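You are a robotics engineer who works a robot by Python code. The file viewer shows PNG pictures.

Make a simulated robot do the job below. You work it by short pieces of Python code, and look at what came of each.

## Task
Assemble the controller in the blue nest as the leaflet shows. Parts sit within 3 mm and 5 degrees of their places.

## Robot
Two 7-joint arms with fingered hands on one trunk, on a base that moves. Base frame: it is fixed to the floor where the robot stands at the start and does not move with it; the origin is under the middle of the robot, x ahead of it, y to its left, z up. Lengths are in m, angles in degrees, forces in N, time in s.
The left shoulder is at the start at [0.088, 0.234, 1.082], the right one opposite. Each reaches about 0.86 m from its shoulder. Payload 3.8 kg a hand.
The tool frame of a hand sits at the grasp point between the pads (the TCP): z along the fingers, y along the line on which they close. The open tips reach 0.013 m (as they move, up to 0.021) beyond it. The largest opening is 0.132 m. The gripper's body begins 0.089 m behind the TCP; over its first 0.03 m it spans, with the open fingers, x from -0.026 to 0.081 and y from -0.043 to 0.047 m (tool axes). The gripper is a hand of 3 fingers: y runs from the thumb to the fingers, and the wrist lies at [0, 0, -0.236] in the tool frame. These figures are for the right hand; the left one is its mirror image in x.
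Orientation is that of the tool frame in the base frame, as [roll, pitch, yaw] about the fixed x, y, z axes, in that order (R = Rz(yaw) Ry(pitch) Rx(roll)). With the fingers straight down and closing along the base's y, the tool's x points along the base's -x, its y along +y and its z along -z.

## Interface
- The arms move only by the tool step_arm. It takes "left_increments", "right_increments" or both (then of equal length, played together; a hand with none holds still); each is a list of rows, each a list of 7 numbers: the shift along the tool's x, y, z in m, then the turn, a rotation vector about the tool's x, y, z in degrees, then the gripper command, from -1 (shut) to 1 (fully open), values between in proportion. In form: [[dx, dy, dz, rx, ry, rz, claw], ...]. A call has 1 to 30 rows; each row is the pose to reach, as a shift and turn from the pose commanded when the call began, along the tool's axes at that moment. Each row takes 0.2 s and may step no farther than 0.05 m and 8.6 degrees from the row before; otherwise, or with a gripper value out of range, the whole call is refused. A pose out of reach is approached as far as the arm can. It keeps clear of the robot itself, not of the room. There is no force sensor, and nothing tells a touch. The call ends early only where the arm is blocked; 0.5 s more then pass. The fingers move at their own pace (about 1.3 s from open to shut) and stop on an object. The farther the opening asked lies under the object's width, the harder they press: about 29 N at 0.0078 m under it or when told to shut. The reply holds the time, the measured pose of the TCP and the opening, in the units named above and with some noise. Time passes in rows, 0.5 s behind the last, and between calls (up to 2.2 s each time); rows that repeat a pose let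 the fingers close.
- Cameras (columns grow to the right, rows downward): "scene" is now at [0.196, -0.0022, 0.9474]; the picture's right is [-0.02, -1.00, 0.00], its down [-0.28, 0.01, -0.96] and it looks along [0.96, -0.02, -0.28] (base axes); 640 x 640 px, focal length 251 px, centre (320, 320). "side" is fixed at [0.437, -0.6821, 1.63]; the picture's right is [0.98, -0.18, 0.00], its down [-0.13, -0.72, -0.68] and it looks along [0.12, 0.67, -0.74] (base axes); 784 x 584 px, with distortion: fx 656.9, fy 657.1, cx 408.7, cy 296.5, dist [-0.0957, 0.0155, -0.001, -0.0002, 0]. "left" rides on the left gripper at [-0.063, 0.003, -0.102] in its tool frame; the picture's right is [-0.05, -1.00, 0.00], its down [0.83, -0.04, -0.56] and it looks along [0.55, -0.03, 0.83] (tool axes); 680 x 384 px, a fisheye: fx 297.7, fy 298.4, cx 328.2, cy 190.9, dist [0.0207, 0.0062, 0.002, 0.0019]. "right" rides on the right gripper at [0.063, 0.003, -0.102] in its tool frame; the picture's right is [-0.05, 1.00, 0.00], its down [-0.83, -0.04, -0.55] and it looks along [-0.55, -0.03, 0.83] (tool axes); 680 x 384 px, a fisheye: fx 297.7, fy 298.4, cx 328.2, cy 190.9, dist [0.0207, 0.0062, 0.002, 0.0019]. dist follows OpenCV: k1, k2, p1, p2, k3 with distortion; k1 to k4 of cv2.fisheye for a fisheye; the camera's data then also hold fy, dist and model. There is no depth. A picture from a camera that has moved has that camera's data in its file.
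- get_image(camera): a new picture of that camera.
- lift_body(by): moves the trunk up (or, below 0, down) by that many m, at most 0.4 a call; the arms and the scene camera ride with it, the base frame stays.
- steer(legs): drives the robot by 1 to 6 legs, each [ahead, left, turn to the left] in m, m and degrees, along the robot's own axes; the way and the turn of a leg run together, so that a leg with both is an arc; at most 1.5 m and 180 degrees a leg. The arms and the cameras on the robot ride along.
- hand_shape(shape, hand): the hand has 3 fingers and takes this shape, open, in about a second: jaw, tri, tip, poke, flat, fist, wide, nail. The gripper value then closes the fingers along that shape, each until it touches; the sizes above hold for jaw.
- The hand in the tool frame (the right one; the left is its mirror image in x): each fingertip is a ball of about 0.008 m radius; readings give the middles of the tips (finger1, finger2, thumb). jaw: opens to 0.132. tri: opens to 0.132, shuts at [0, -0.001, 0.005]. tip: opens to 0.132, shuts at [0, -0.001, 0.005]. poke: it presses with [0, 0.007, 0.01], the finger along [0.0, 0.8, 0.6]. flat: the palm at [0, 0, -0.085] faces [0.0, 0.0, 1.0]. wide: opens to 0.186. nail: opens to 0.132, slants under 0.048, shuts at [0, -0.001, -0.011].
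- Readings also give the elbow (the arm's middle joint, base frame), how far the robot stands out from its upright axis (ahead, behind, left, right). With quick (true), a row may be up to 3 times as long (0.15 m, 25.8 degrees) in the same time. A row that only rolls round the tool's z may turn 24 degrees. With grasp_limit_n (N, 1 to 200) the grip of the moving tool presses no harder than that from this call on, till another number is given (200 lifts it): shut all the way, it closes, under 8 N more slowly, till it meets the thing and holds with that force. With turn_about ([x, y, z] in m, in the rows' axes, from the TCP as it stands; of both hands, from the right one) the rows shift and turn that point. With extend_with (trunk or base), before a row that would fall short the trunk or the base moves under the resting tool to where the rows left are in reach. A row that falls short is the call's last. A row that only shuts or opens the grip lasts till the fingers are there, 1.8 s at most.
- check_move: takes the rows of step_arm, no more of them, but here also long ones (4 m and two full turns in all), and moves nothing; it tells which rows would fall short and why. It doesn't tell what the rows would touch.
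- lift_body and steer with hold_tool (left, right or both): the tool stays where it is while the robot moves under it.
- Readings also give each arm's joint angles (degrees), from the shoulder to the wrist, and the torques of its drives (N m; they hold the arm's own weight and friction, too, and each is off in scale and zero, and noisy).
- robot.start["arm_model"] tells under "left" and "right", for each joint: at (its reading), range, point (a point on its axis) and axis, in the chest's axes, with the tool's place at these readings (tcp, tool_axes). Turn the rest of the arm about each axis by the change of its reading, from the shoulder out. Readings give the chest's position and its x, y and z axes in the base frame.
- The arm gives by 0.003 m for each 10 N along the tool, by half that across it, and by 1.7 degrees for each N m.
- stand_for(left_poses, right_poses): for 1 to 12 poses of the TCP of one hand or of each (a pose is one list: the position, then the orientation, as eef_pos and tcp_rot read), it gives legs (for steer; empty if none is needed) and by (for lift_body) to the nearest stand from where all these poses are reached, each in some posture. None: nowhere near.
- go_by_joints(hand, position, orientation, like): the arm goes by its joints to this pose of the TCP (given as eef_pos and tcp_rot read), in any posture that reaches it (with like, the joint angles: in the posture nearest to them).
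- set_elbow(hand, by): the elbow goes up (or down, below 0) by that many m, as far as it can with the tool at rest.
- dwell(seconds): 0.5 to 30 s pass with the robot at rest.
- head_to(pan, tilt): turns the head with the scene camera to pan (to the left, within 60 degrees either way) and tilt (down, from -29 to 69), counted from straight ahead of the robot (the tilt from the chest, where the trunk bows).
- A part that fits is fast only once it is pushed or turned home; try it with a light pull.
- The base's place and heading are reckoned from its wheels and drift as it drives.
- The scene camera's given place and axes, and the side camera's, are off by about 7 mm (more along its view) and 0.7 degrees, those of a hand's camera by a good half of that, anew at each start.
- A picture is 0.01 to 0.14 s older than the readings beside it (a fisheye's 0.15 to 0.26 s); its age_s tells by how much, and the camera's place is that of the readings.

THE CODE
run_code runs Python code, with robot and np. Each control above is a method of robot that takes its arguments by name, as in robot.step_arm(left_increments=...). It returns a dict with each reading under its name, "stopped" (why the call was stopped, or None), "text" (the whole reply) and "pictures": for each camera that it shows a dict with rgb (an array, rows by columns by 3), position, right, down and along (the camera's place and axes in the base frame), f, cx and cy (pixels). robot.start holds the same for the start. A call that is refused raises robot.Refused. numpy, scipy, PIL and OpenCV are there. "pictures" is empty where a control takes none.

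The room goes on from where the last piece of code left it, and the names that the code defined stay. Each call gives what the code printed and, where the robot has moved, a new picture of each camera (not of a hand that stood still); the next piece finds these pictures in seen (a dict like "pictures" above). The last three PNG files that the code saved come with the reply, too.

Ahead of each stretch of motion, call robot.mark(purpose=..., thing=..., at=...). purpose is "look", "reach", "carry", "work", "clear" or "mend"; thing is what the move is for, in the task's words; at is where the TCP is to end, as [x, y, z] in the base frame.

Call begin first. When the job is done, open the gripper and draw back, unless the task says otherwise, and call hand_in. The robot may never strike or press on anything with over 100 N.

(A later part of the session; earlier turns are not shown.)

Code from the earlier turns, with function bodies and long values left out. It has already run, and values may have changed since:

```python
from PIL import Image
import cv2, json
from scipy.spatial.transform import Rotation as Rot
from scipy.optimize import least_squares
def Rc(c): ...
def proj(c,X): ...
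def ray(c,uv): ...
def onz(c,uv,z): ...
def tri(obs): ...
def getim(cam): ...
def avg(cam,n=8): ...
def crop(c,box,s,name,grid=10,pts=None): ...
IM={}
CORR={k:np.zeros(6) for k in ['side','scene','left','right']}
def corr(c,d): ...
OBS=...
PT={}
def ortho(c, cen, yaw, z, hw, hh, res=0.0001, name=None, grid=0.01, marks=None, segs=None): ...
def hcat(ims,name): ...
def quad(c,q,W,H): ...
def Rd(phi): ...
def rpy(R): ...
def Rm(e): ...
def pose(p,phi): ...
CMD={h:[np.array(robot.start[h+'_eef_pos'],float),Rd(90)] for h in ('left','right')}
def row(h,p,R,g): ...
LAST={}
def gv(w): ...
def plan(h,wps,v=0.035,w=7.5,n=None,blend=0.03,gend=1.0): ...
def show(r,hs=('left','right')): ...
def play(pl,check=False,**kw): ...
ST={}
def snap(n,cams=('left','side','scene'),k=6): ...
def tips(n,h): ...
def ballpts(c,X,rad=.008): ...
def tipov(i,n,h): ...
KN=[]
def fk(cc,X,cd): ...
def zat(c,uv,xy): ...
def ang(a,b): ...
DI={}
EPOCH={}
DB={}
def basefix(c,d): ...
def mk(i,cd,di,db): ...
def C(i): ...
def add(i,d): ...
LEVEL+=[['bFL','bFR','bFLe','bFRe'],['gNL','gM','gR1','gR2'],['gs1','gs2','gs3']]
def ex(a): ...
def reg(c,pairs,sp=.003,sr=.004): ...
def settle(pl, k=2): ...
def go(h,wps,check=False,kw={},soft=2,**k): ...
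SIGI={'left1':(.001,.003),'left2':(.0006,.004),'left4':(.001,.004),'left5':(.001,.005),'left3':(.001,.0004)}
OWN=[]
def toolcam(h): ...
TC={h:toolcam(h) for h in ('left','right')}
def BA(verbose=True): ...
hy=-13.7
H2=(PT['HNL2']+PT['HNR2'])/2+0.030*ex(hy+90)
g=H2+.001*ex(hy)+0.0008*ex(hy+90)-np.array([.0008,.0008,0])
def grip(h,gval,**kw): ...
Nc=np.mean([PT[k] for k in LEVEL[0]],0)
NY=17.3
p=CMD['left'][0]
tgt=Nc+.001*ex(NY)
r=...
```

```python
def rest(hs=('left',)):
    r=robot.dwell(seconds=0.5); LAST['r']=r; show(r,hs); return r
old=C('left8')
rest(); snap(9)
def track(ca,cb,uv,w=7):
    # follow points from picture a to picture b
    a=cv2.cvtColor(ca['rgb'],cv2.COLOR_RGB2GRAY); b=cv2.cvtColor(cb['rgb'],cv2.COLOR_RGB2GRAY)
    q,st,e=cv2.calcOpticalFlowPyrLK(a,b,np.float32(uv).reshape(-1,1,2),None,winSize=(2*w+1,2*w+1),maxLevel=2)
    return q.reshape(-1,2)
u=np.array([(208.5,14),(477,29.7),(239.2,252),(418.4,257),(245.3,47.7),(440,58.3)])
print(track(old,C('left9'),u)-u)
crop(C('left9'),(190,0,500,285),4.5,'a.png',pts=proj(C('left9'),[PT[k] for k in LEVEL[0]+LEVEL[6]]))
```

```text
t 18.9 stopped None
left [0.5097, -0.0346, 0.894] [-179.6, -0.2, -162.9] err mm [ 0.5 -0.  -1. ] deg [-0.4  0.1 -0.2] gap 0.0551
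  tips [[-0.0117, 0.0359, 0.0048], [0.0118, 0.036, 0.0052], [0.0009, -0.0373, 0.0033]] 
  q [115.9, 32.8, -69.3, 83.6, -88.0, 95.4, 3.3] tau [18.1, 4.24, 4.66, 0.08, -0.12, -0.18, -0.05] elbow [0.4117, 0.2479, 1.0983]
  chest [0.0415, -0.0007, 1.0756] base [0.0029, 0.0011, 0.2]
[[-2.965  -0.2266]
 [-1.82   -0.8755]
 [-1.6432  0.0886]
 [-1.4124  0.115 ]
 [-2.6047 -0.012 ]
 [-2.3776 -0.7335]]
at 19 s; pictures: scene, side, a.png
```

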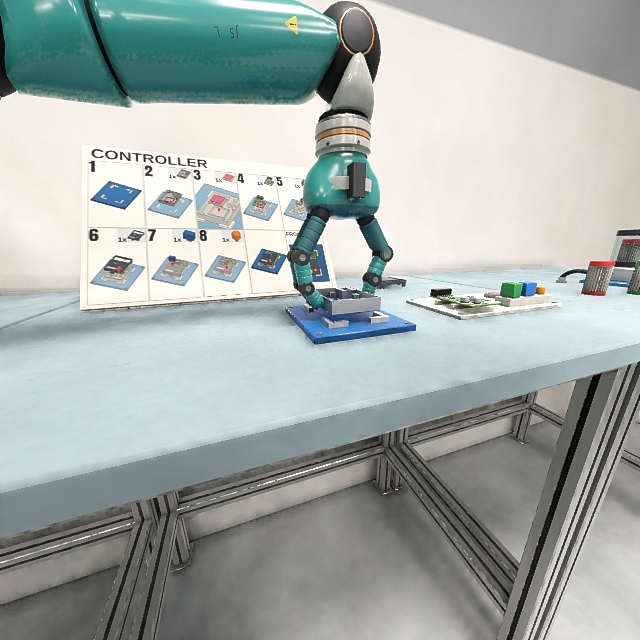

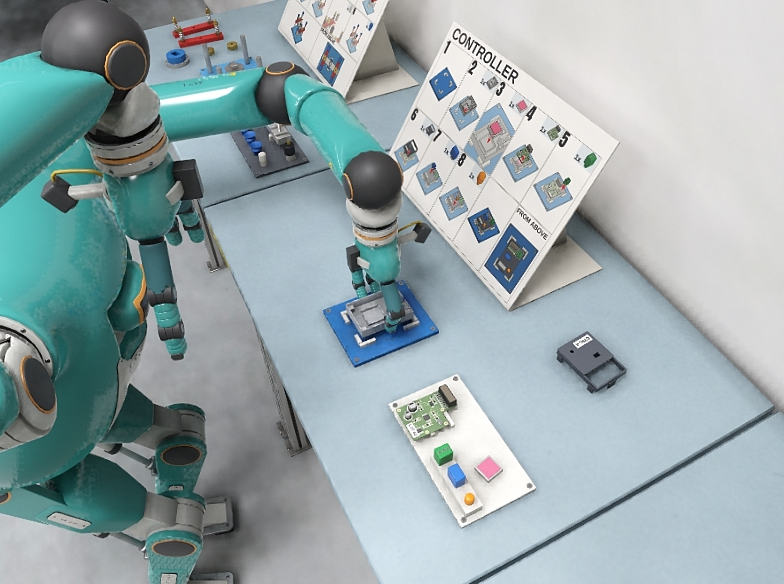

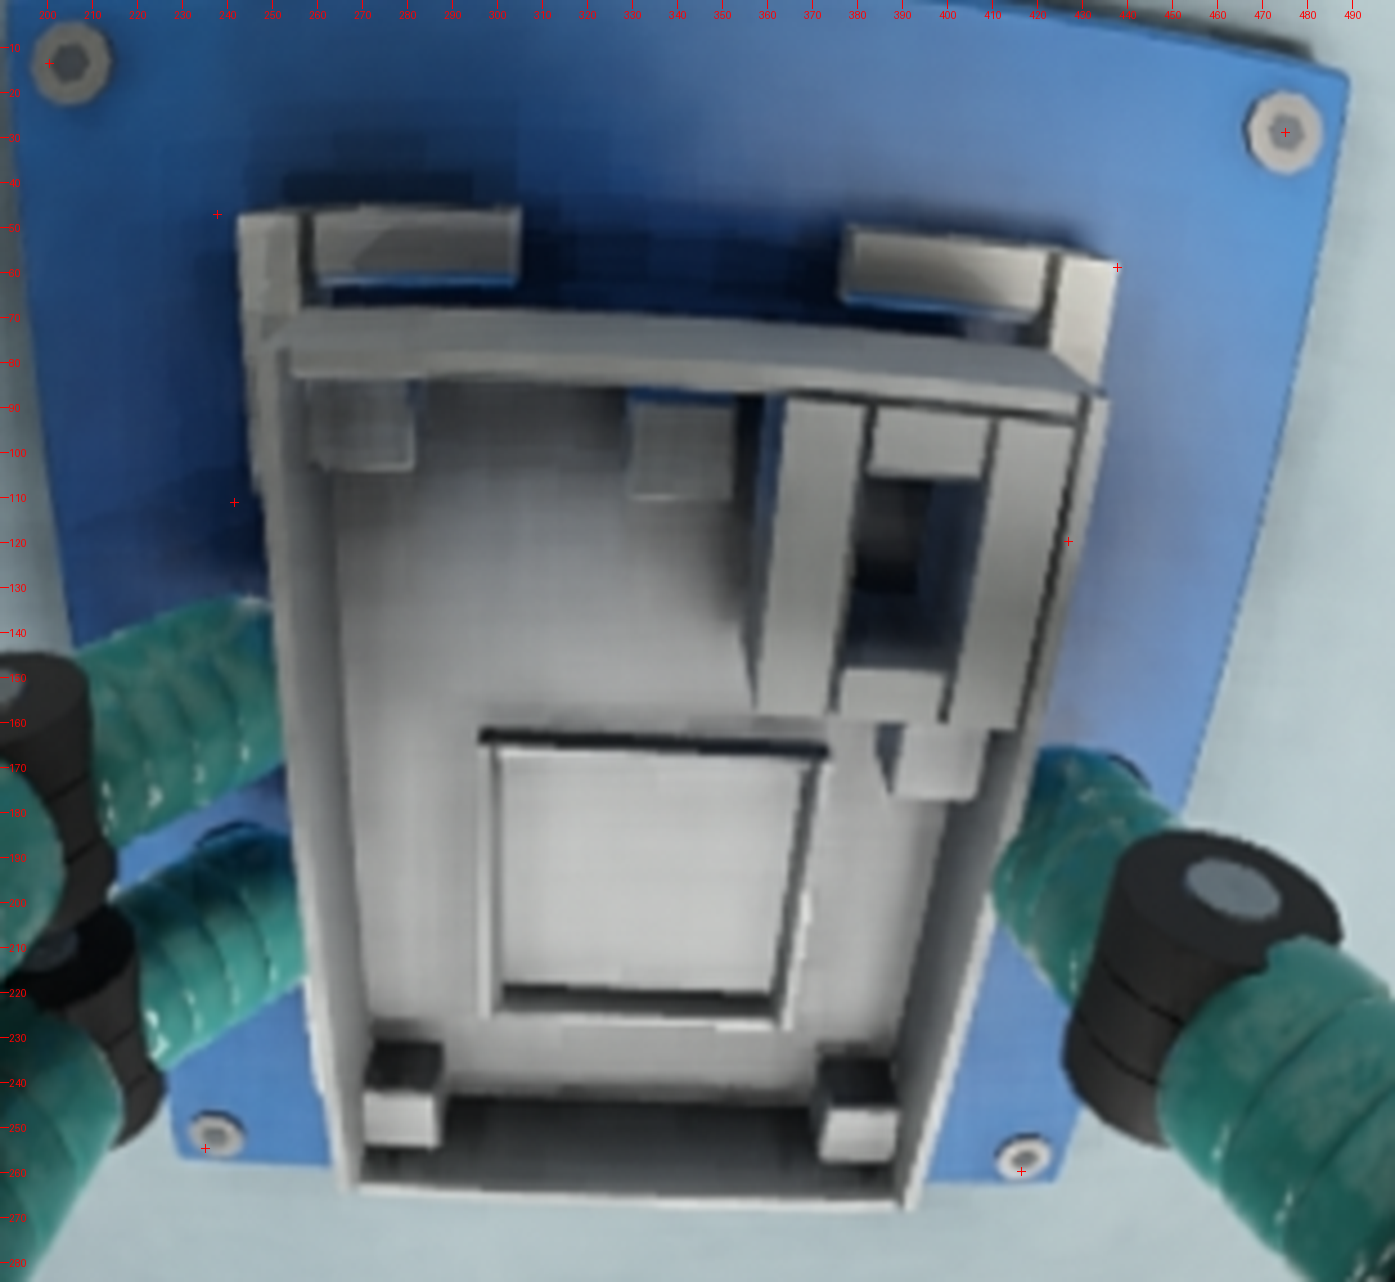

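```python
for n in [0,1,2,3,4,5,6,7,8,9]:
    c=IM['left%d'%n][1]; r=ST[n]; R0=Rm(r['left_tcp_rot']); p0=np.array(r['left_eef_pos'])
    print(n,np.round(R0.T@(c['position']-p0)*1000,1),np.round(R0.T@c['along'],4),np.round(R0.T@c['right'],4))
print(np.round(CMD['left'][1].T@(c['position']-CMD['left'][0])*1000,1))
# housing model in its own frame (z=0 at rim)
Hc=np.mean([PT[k] for k in ['HFL','HFR','HNR','HNL']],0); a=(ang(PT['HFL'],PT['HFR'])+ang(PT['HNL'],PT['HNR']))/2
def Rz(a): return Rot.from_euler('z',a,degrees=True).as_matrix()
HM={k:Rz(a).T@(PT[k]-Hc) for k in ['HFL','HFR','HNR','HNL','pA','pB','pC','pD','pE','s1','s2','s3']}
print({k:np.round(v*1000,1) for k,v in HM.items()})
def fitpose(M,obs,p0,yaw0,tilt=.03,sz=.01):
    def f(x):
        R=Rot.from_rotvec([x[3],x[4],0]).as_matrix()@Rz(np.degrees(x[5]))
        return np.r_[np.concatenate([(proj(c,R@(M[n] if isinstance(n,str) else np.array(n))+x[:3])[0]-uv)/.5 for c,n,uv in obs]),x[3:5]/tilt,(x[2]-p0[2])/sz]
    s=least_squares(f,np.r_[p0,0,0,np.radians(yaw0)],x_scale=.001); x=s.x
    print('pos',x[:3],'tilt',np.round(np.degrees(x[3:5]),2),'yaw %.2f'%np.degrees(x[5]),'res px',np.round(s.fun[:-3]*.5,1))
    return x[:3],Rot.from_rotvec([x[3],x[4],0]).as_matrix()@Rz(np.degrees(x[5]))
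n9={'NFL':(205.2,13.7),'NFR':(475,28.7),'NNL':(237.4,252),'NNR':(417,257),'bFL':(242.3,47.2),'bFR':(437.7,57.6)}
c=reg(C('left9'),list(n9.items()),sr=.006)
hp,hR=fitpose(HM,[(c,n,uv) for n,uv in {'HFR':(246.8,77),'HNR':(435.7,88.3),'HNL':(392.8,268.7),'HFL':(265.5,264.5),'pB':(341,99.7),'pD':(380,251.5),'pE':(279,248),'s1':(357,158.3),'s2':(363.6,88.3),'s3':(414.3,161.7)}.items()],Nc+[0,0,.026],17.3)
print('rel nest',Rz(NY).T@(hp-Nc)*1000, 'bottom',Rz(NY).T@(hp+hR@[0,0,-.0155]-Nc)*1000)
print('brackets',Rz(NY).T@(PT['bFL']-Nc)*1000,Rz(NY).T@(PT['bFR']-Nc)*1000)
```

```text
0 [ -61.8    3.5 -102.9] [ 0.5546 -0.0308  0.8315] [-0.0524 -0.9986 -0.002 ]
1 [ -63.     3.  -103.1] [ 0.5542 -0.0256  0.832 ] [-0.0512 -0.9986  0.0034]
2 [ -63.2    2.8 -101.9] [ 0.5529 -0.0312  0.8326] [-0.051  -0.9987 -0.0035]
3 [ -63.     2.2 -102.6] [ 0.5529 -0.0308  0.8328] [-0.0523 -0.9987 -0.0022]
4 [ -62.3    3.7 -101.3] [ 0.5547 -0.0262  0.8315] [-0.0525 -0.9986  0.0036]
5 [ -62.6    3.7 -101.7] [ 0.5548 -0.0319  0.8314] [-0.0535 -0.9986 -0.0025]
6 [ -63.6    2.6 -100.4] [ 0.5542 -0.0292  0.8318] [-0.0526 -0.9986 -0.    ]
7 [ -61.1    2.6 -103. ] [ 0.5554 -0.0286  0.8311] [-0.0517 -0.9987  0.0002]
8 [ -62.1    3.  -102.3] [ 0.5556 -0.028   0.8311] [-0.0528 -0.9986  0.0017]
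9 [ -62.1    3.  -102.3] [ 0.5553 -0.0286  0.8312] [-0.0537 -0.9986  0.0017]
[ -62.9    3.3 -101.1]
{'HFL': array([-41.3,  29.5,   0.1]), 'HFR': array([41.5, 29.6,  0. ]), 'HNR': array([ 41.5, -29.6,  -0.1]), 'HNL': array([-41.7, -29.5,  -0. ]), 'pA': array([34.6, 23.3, -5.4]), 'pB': array([33.3, -0.2, -5.4]), 'pC': array([  8.2, -23.4,  -5.4]), 'pD': array([-35.5, -23.3,  -5.4]), 'pE': array([-35.5,  23.2,  -5.4]), 's1': array([14.3, -6.8, -0.1]), 's2': array([39. , -6.6, -0.1]), 's3': array([ 14.3, -27.3,  -0.1])}
shift [-0.1  0.7  2.4] [ 0.   -0.09  0.03] res 0.7
pos [ 0.5085 -0.0342  0.8968] tilt [-0.36  0.14] yaw 16.99 res px [ 0.1  0.3 -0.2 -0.6 -0.2  0.1 -0.7 -0.1  0.2 -0.   0.4 -0.2  0.2 -0.1  0.1  0.4  0.1  0.1  0.   0.1]
rel nest [ 0.4483  0.4923 27.1985] bottom [ 0.3823  0.4113 11.6988]
brackets [49.2227 36.9583  5.033 ] [ 48.6099 -36.9381   5.0689]
at 19 s; pictures: none, as the robot has not moved
```

```python
p=CMD['left'][0]+Rz(NY)@[-.0004,-.0004,-.0126]
robot.mark(purpose='carry',thing='housing',at=list(p))
r=go('left',[(p,None,None)],v=.004,soft=2)
snap(10)
u=track(C('left9'),C('left10'),list(n9.values())[:2]); print(u)
crop(C('left10'),(170,0,520,300),4,'a.png')
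crop(C('scene10'),(280,270,425,350),9,'b.png')
```

```text
t 20.4 stopped None
left [0.5083, -0.0343, 0.8826] [179.9, 0.0, -162.9] err mm [-0.6  0.8  0.2] deg [ 0.1  0.  -0.2] gap 0.0551
  tips [[-0.0117, 0.0359, 0.0048], [0.0118, 0.036, 0.0052], [0.0009, -0.0373, 0.0033]] 
  q [115.1, 32.3, -70.1, 83.5, -88.9, 94.8, 3.4] tau [17.17, 4.2, 3.96, 0.49, -0.04, -0.14, 0.04] elbow [0.4101, 0.2487, 1.0952]
  chest [0.0414, -0.0007, 1.0756] base [0.0029, 0.0011, 0.2]
[[193.9801  15.1224]
 [489.4225  32.2901]]
at 20 s; pictures: scene, left, side, a.png, b.png
```

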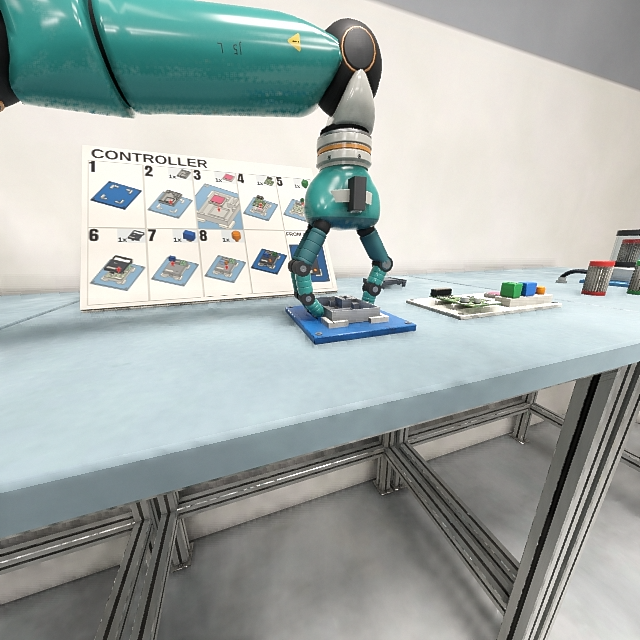

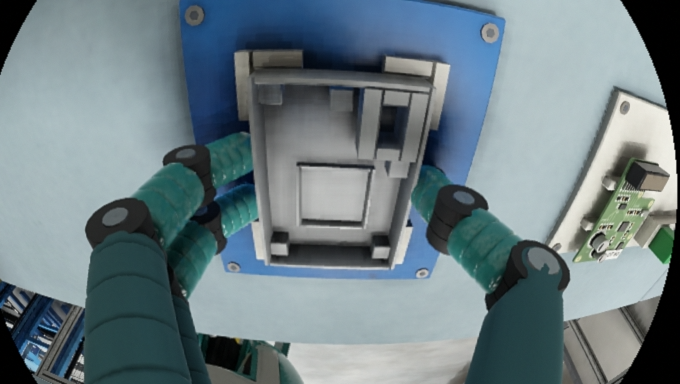

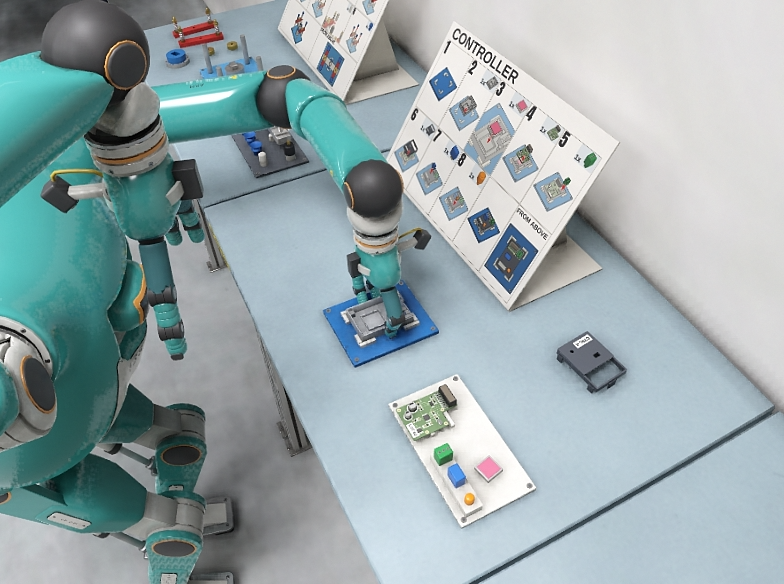

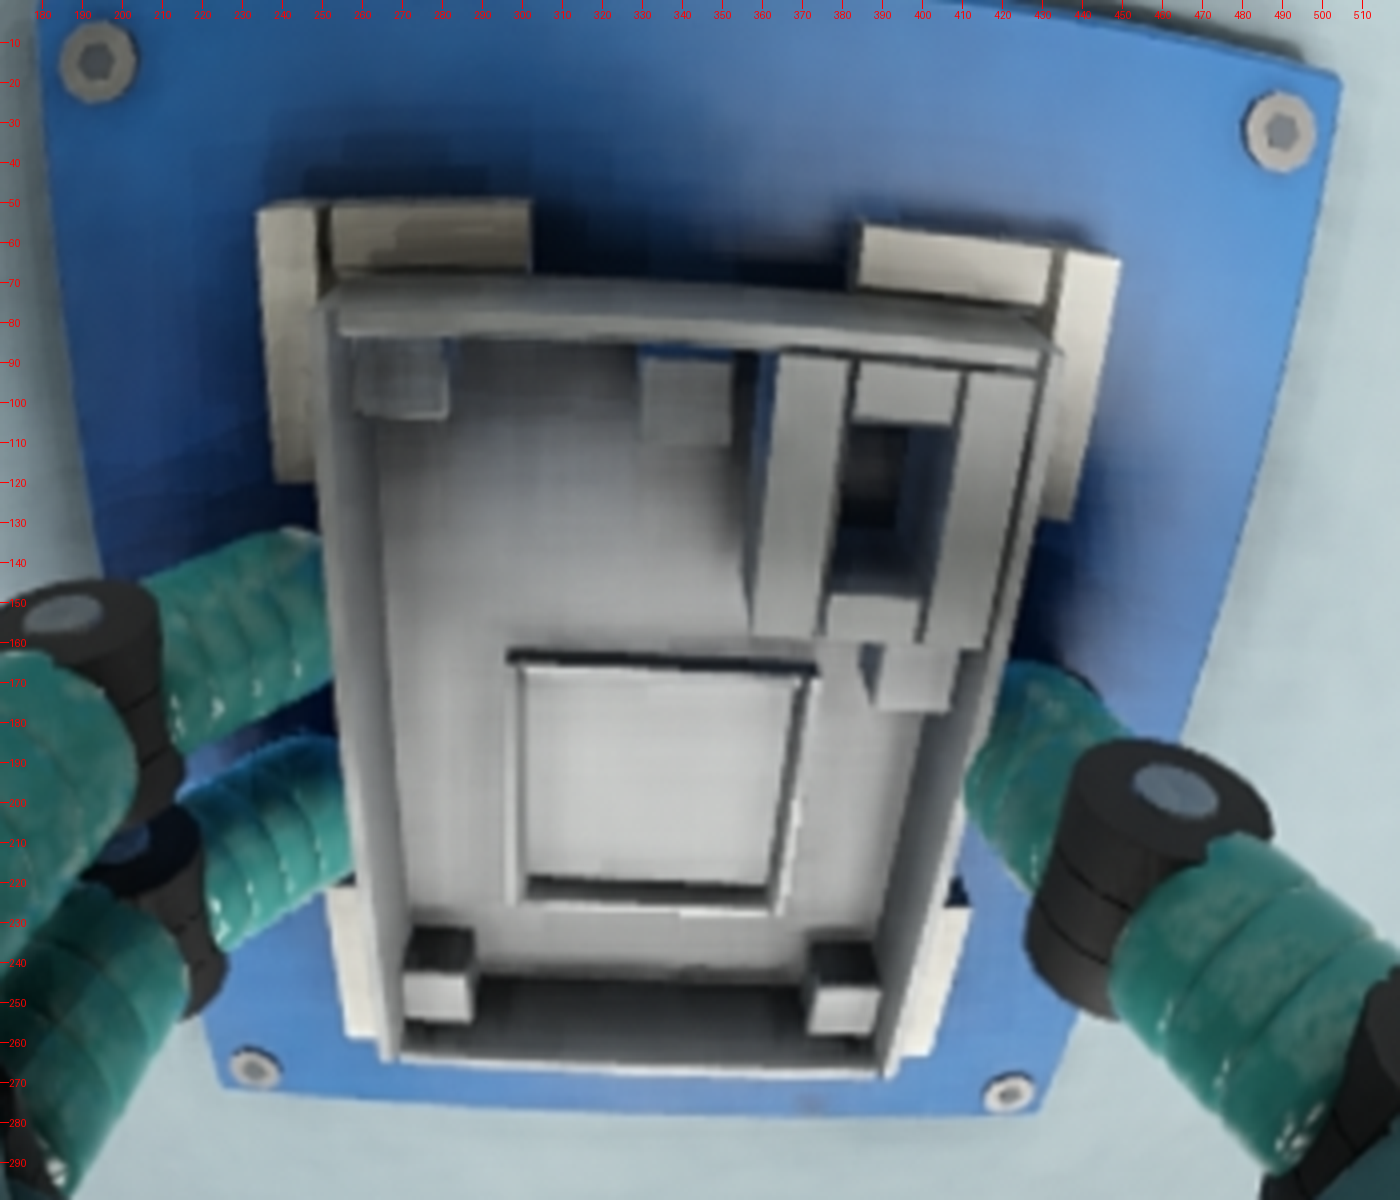

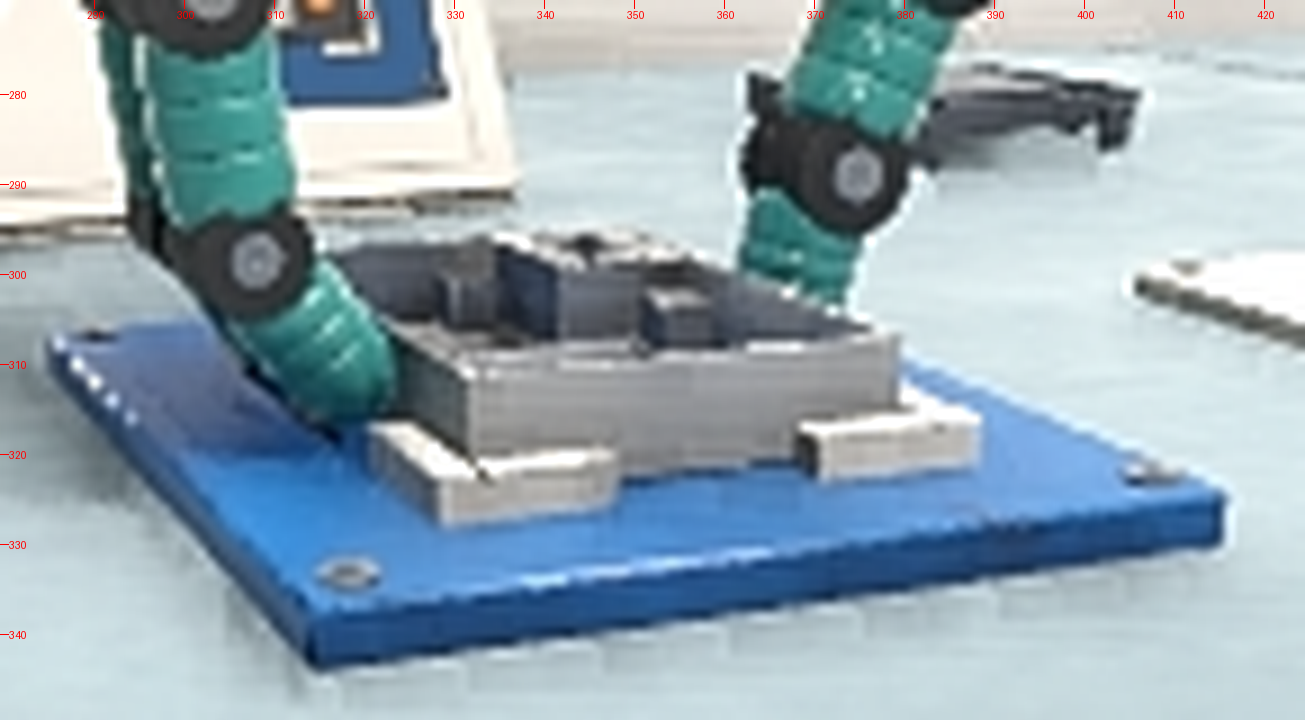

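```python
p,R=CMD['left']
robot.mark(purpose='clear',thing='housing',at=[.33,.22,1.05])
r=play({'left':[(p+[0,0,-.0006],R,-1.),(p+[0,0,-.0006],R,gv(.076))]})
p=CMD['left'][0]
pl=plan('left',[(p+[0,0,.06],None,None),([.33,.22,1.05],Rd(90),None)],v=.042,blend=.03)
play({'left':pl},check=True)
r=play({'left':pl})
def ony(c,uv,y):
    d=ray(c,uv); t=(y-c['position'][1])/d[:,1]; return c['position']+d*t[:,None]
print(ony(C('side0'),[(148,330),(140,360),(125,385)],0),ony(C('side0'),[(207,415),(233,510)],.1))
```

```text
t 22.1 stopped None
left [0.5101, -0.0348, 0.8824] [179.8, 0.0, -162.9] err mm [1.2 0.3 0.6] deg [ 0.2  0.1 -0.2] gap 0.0789
  tips [[-0.0117, 0.0457, 0.0043], [0.0116, 0.0494, 0.0051], [-0.0001, -0.0467, 0.0044]] 
  q [115.1, 32.3, -70.1, 83.5, -89.0, 94.8, 3.4] tau [17.61, 4.25, 4.38, 0.25, -0.08, -0.13, 0.03] elbow [0.4135, 0.2446, 1.0933]
  chest [0.0414, -0.0007, 1.0756] base [0.0029, 0.0011, 0.2]
every row is in reach
left fingertips at the last pose, as now bent (base frame): [[0.342, 0.267, 1.045], [0.318, 0.27, 1.045], [0.33, 0.174, 1.046]]
t 24.7 stopped None
left [0.3292, 0.2212, 1.0497] [-179.6, 0.1, -179.8] err mm [-0.8  1.2 -0.3] deg [-0.4 -0.1  0.2] gap 0.0774
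  tips [[-0.0117, 0.0457, 0.0043], [0.0114, 0.0462, 0.005], [-0.0001, -0.0467, 0.0044]] 
  q [121.2, 87.8, -49.1, 129.9, -52.2, 106.6, -10.7] tau [10.11, 0.7, 1.9, -2.85, 0.04, -0.05, 0.02] elbow [0.2557, 0.4947, 1.184]
  chest [0.0431, -0.0009, 1.0704] base [0.0029, 0.0011, 0.2]
[[ 0.1614  0.      0.8747]
 [ 0.1288 -0.      0.807 ]
 [ 0.0862  0.      0.7482]] [[0.1572 0.1    0.4817]
 [0.1192 0.1    0.037 ]]
at 25 s; pictures: scene, left, side
```

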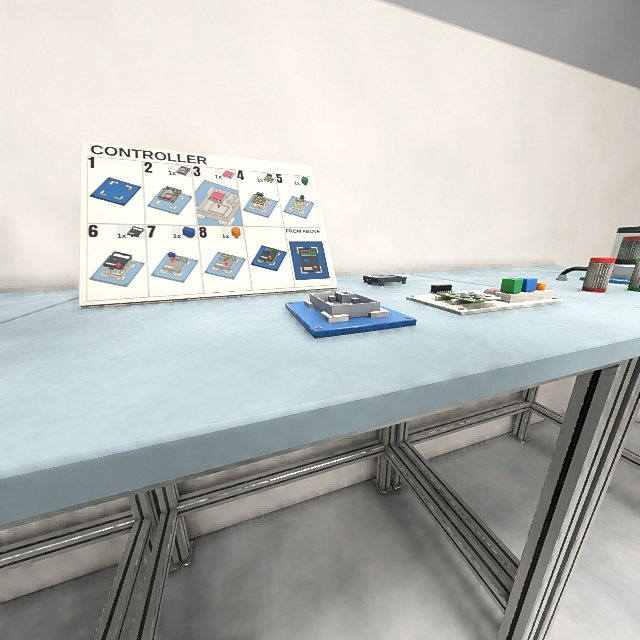

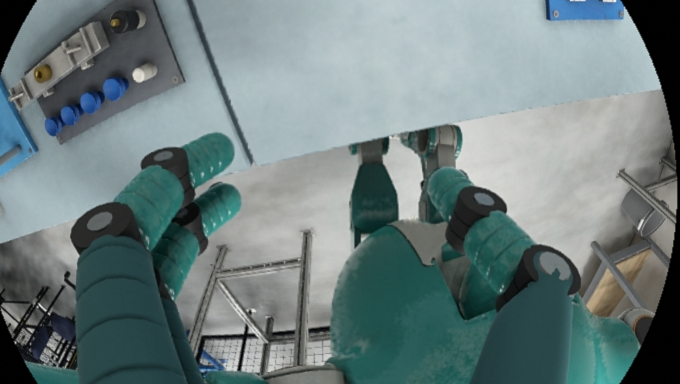

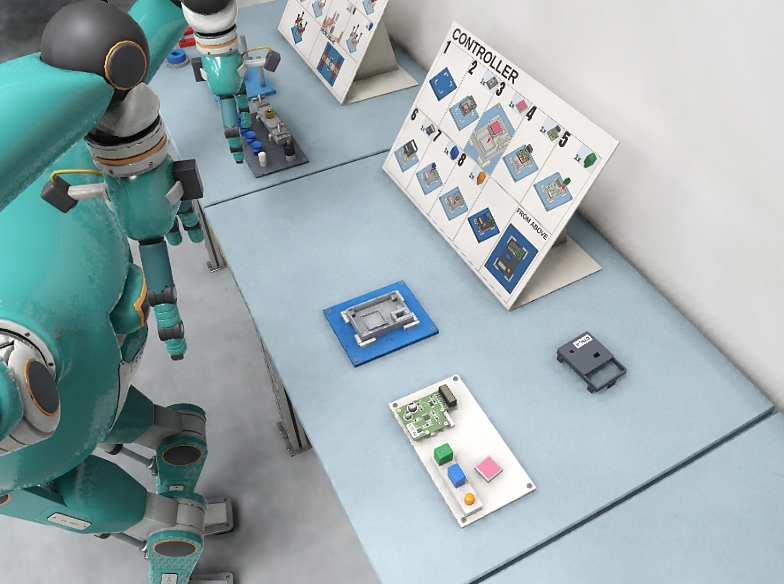

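```python
AM=robot.start['arm_model']
def FK(h,q):
    m=AM[h]; T=np.eye(4); pts=[]
    for i in range(7):
        a=np.array(m['axis'][i]); p=np.array(m['point'][i]); pts.append(T[:3,:3]@p+T[:3,3])
        R=Rot.from_rotvec(a/np.linalg.norm(a)*np.radians(q[i]-m['at'][i])).as_matrix()
        M=np.eye(4); M[:3,:3]=R; M[:3,3]=p-R@p; T=T@M
    return T[:3,:3]@m['tcp']+T[:3,3],T[:3,:3]@np.array(m['tool_axes']).T,pts
def chest(r): return np.array(r['chest position']),np.array(r['chest axes']).T
cp,cR=chest(LAST['r']); p,R,pts=FK('left',LAST['r']['left_joint angles']); print(cp+cR@p,rpy(cR@R),cp+cR@pts[3])
def IK(h,p,R,q0,ch):
    cp,cR=ch; lim=np.array(AM[h]['range']); q0=np.clip(q0,lim[:,0]+3,lim[:,1]-3)
    def f(q):
        a,B,_=FK(h,q); return np.r_[(cp+cR@a-p)*1000,Rot.from_matrix((cR@B)@R.T).as_rotvec(degrees=True)*3,(q-q0)*.01]
    s=least_squares(f,q0,bounds=(lim[:,0]+2,lim[:,1]-2)); return s.x,np.abs(s.fun[:6]).max(),cp+cR@FK(h,s.x)[2][3]
B=np.array([.122,-.15,0]); ch=(B+Rz(17.3)@cp,Rz(17.3)@cR)
for n,p,phi in [('pad',[.607,-.307,.87],120.5),('nest',[.5,-.037,.89],107.3),('brd',[.577,-.196,.89],17.3),('brd',[.577,-.196,.89],197.3),('nest',[.54,-.012,.895],17.3),('nest',[.54,-.012,.895],197.3),('lid',[.811,-.169,.88],22.4),('lid',[.811,-.169,.88],202.4),('lid',[.811,-.169,.94],22.4),('or',[.57,-.347,.9],17.3),('nest',[.5,-.037,.89],287.3)]:
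    best=min((IK('right',np.array(p),Rd(phi),np.array([110,60,60,95,80,100,q7]),ch) for q7 in (-120,0,120)),key=lambda t:round(t[1],0))
    print(n,phi,np.round(best[0]),round(best[1],1),best[2])
print(LAST['r']['right_joint angles'])
```

```text
[0.3303 0.2204 1.0503] [-179.7223    0.1798 -179.9441] [0.2547 0.4918 1.1828]
pad 120.5 [134. -21. 109. 126.  86.  91.  -1.] 0.0 [ 0.4331 -0.0639  1.1015]
nest 107.3 [160. -21. 145.  94.  73.  99.  61.] 70.7 [ 0.3702 -0.0558  1.1942]
brd 17.3 [167. -21. 145. 123.  74.  73. 126.] 5.4 [ 0.3455 -0.0594  1.2213]
brd 197.3 [167. -21. 145. 123.  74.  72. -54.] 5.4 [ 0.3455 -0.0594  1.2213]
nest 17.3 [157. -21. 145.  80.  70.  97. 164.] 58.8 [ 0.3773 -0.0552  1.1852]
nest 197.3 [109.  37. -60. 104. -90. 103.  90.] 0.0 [ 0.5974 -0.2976  1.0638]
lid 22.4 [121.  -5.  92.  61.  99. 100. 144.] 0.0 [ 0.518  -0.1308  1.0695]
lid 202.4 [118.  -5.  86.  61. 104. 103. -35.] 0.0 [ 0.5203 -0.1344  1.0561]
lid 22.4 [125.  -2.  89.  58.  98. 106. 146.] 0.0 [ 0.5236 -0.1378  1.0996]
or 17.3 [114. -18.  80. 134.  85. 113.  88.] 0.0 [ 0.4674 -0.0924  1.0177]
nest 287.3 [ 160.  -21.  145.   94.   73.   99. -119.] 70.7 [ 0.3703 -0.0558  1.1941]
[36.7, 146.0, 32.0, 105.3, -25.2, 101.5, 135.8]
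at 25 s; pictures: none, as the robot has not moved
```

```python
for n,p,phi in [('pad',[.607,-.307,.87],120.5),('nest',[.5,-.037,.89],107.3),('brd',[.577,-.196,.89],17.3),('brd',[.577,-.196,.89],197.3),('nest',[.54,-.012,.895],17.3),('nest',[.54,-.012,.895],197.3),('lid',[.811,-.169,.88],22.4),('lid',[.811,-.169,.88],202.4),('lid',[.811,-.169,.94],22.4),('or',[.57,-.347,.9],17.3),('or',[.57,-.347,.9],197.3),('nest',[.5,-.037,.89],287.3)]:
    best=min((IK('right',np.array(p),Rd(phi),np.array([110,60,-60,95,-85,100,q7]),ch) for q7 in (-120,0,120)),key=lambda t:round(t[1],0))
    print(n,phi,np.round(best[0]),round(best[1],1),best[2])
```

```text
pad 120.5 [ 98.  94. -67. 126. -81.  84. 133.] 0.0 [ 0.494  -0.5829  1.1312]
nest 107.3 [ 160.   38. -122.  114.  -52.   50.  170.] 0.0 [ 0.5072 -0.2784  1.3029]
brd 17.3 [ 102.   73.  -60.  125.  -82.   95. -104.] 0.0 [ 0.5665 -0.4934  1.0974]
brd 197.3 [104.  73. -62. 125. -82.  93.  76.] 0.0 [ 0.5654 -0.4941  1.1052]
nest 17.3 [113.  39. -65. 104. -87.  98. -90.] 0.0 [ 0.5981 -0.302   1.0878]
nest 197.3 [114.  39. -67. 104. -86.  97.  90.] 0.0 [ 0.598  -0.3029  1.0929]
lid 22.4 [ 109.   52.  -66.   61.  -92.   96. -152.] 0.0 [ 0.6    -0.3788  1.0858]
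lid 202.4 [108.  52. -63.  61. -94.  97.  28.] 0.0 [ 0.6002 -0.378   1.0806]
lid 22.4 [ 115.   52.  -65.   58.  -91.  102. -153.] 0.0 [ 0.5985 -0.3705  1.1153]
or 17.3 [ 100.  106.  -66.  134.  -75.   84. -128.] 0.0 [ 0.4403 -0.6155  1.1592]
or 197.3 [101. 106. -66. 134. -75.  84.  52.] 0.0 [ 0.4404 -0.6155  1.1594]
nest 287.3 [115.  42. -68. 115. -84.  95.   8.] 0.0 [ 0.5994 -0.3176  1.0989]
at 25 s; pictures: none, as the robot has not moved
```

```python
d=Rz(-8.6)@(np.array([.122,-.15,0])-[.003,.001,0]); print(d)
robot.mark(purpose='reach',thing='pink pad',at=[.607,-.307,.93])
r=robot.steer(legs=[[float(d[0]),float(d[1]),17.1]]); LAST['r']=r
print(r['text'])
```

```text
[ 0.0951 -0.1671  0.    ]
time_s: 26.9
left_eef_pos: [0.3653, 0.1602, 1.051]
left_tcp_rot: [-179.8, 0.0, -162.8]
left_finger_gap: 0.0774
left_shape: jaw
left_fingertips: [[-0.0117, 0.0457, 0.0043], [0.0114, 0.0462, 0.005], [-0.0001, -0.0467, 0.0044]]
left_joint angles: [121.3, 87.6, -49.3, 129.7, -52.2, 106.7, -10.5]
left_joint torques: [9.24, 1.66, 2.83, -2.79, -0.15, -0.22, 0.01]
left_elbow: [0.2164, 0.3931, 1.183]
right_eef_pos: [0.4655, -0.2724, 1.1811]
right_tcp_rot: [-180.0, 0.0, -163.0]
right_finger_gap: 0.132
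right_shape: jaw
right_fingertips: [[0.0122, 0.0738, 0.0056], [-0.0119, 0.0741, 0.0044], [0.0003, -0.0746, 0.0039]]
right_joint angles: [36.7, 146.0, 32.0, 105.3, -25.1, 101.5, 135.8]
right_joint torques: [4.34, 5.54, 2.56, -4.57, -0.06, -0.05, 0.04]
right_elbow: [0.3232, -0.5178, 1.33]
trunk travel left (down, up): [-0.371, 0.11]
robot x, y, heading: [0.1132, -0.1522, 16.9]
stands out: [0.416, 0.28, 0.56, 0.495]
chest position: [0.1547, -0.1363, 1.0713]
chest axes: [[0.8513, 0.2599, -0.4559], [-0.2924, 0.9563, -0.0009], [0.4357, 0.134, 0.8901]]
head pan, tilt: [-1.2, 16.4]
at 27 s; pictures: scene, right, left, side
```

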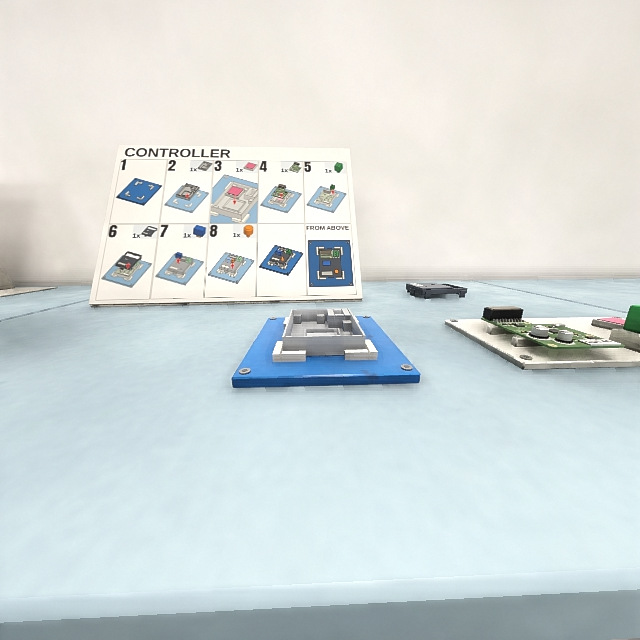

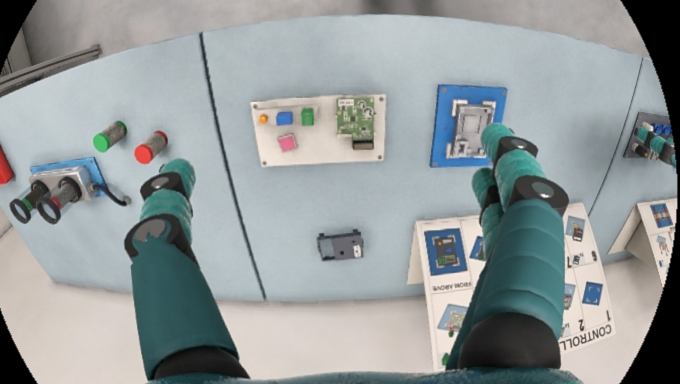

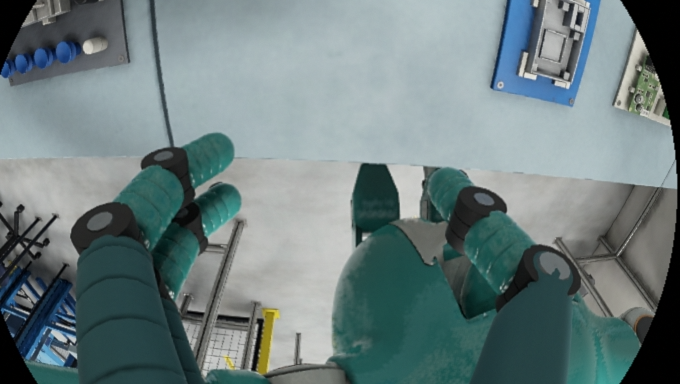

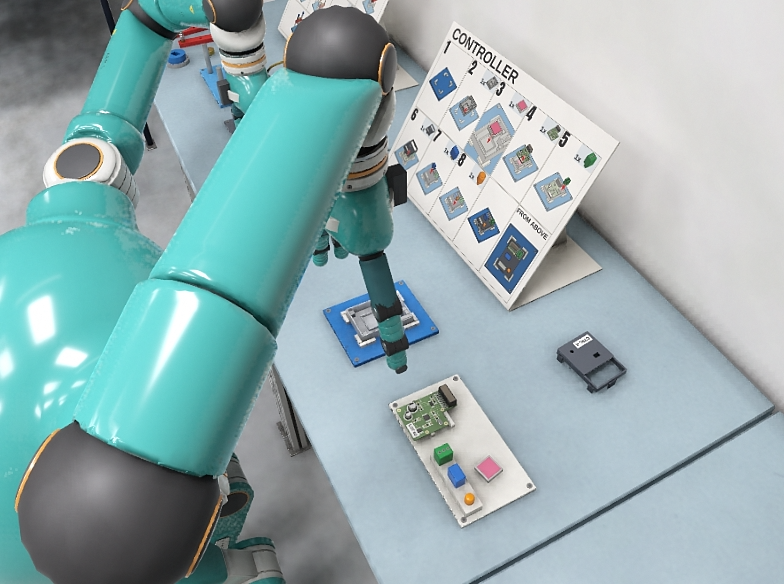

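```python
snap(11,('right','scene','side','left'),8)
DB['e1']=np.zeros(3)
for k in ('right11','scene11','left11'): EPOCH[k]='e1'
allp=LEVEL[0]+LEVEL[1]+['gNL','gM','gR1','gR2','chip','gs1','gs2','gs3','LFL','LNR','LFR','Lsq','leafR']
crop(C('right11'),(240,75,520,275),5.5,'a.png',pts=proj(C('right11'),[PT[k] for k in allp]))
crop(C('scene11'),(220,270,640,395),4,'b.png',pts=proj(C('scene11'),[PT[k] for k in allp]))
crop(C('scene11'),(90,140,370,310),6,'c.png',grid=0)
```

```text
at 27 s; pictures: a.png, b.png, c.png
```

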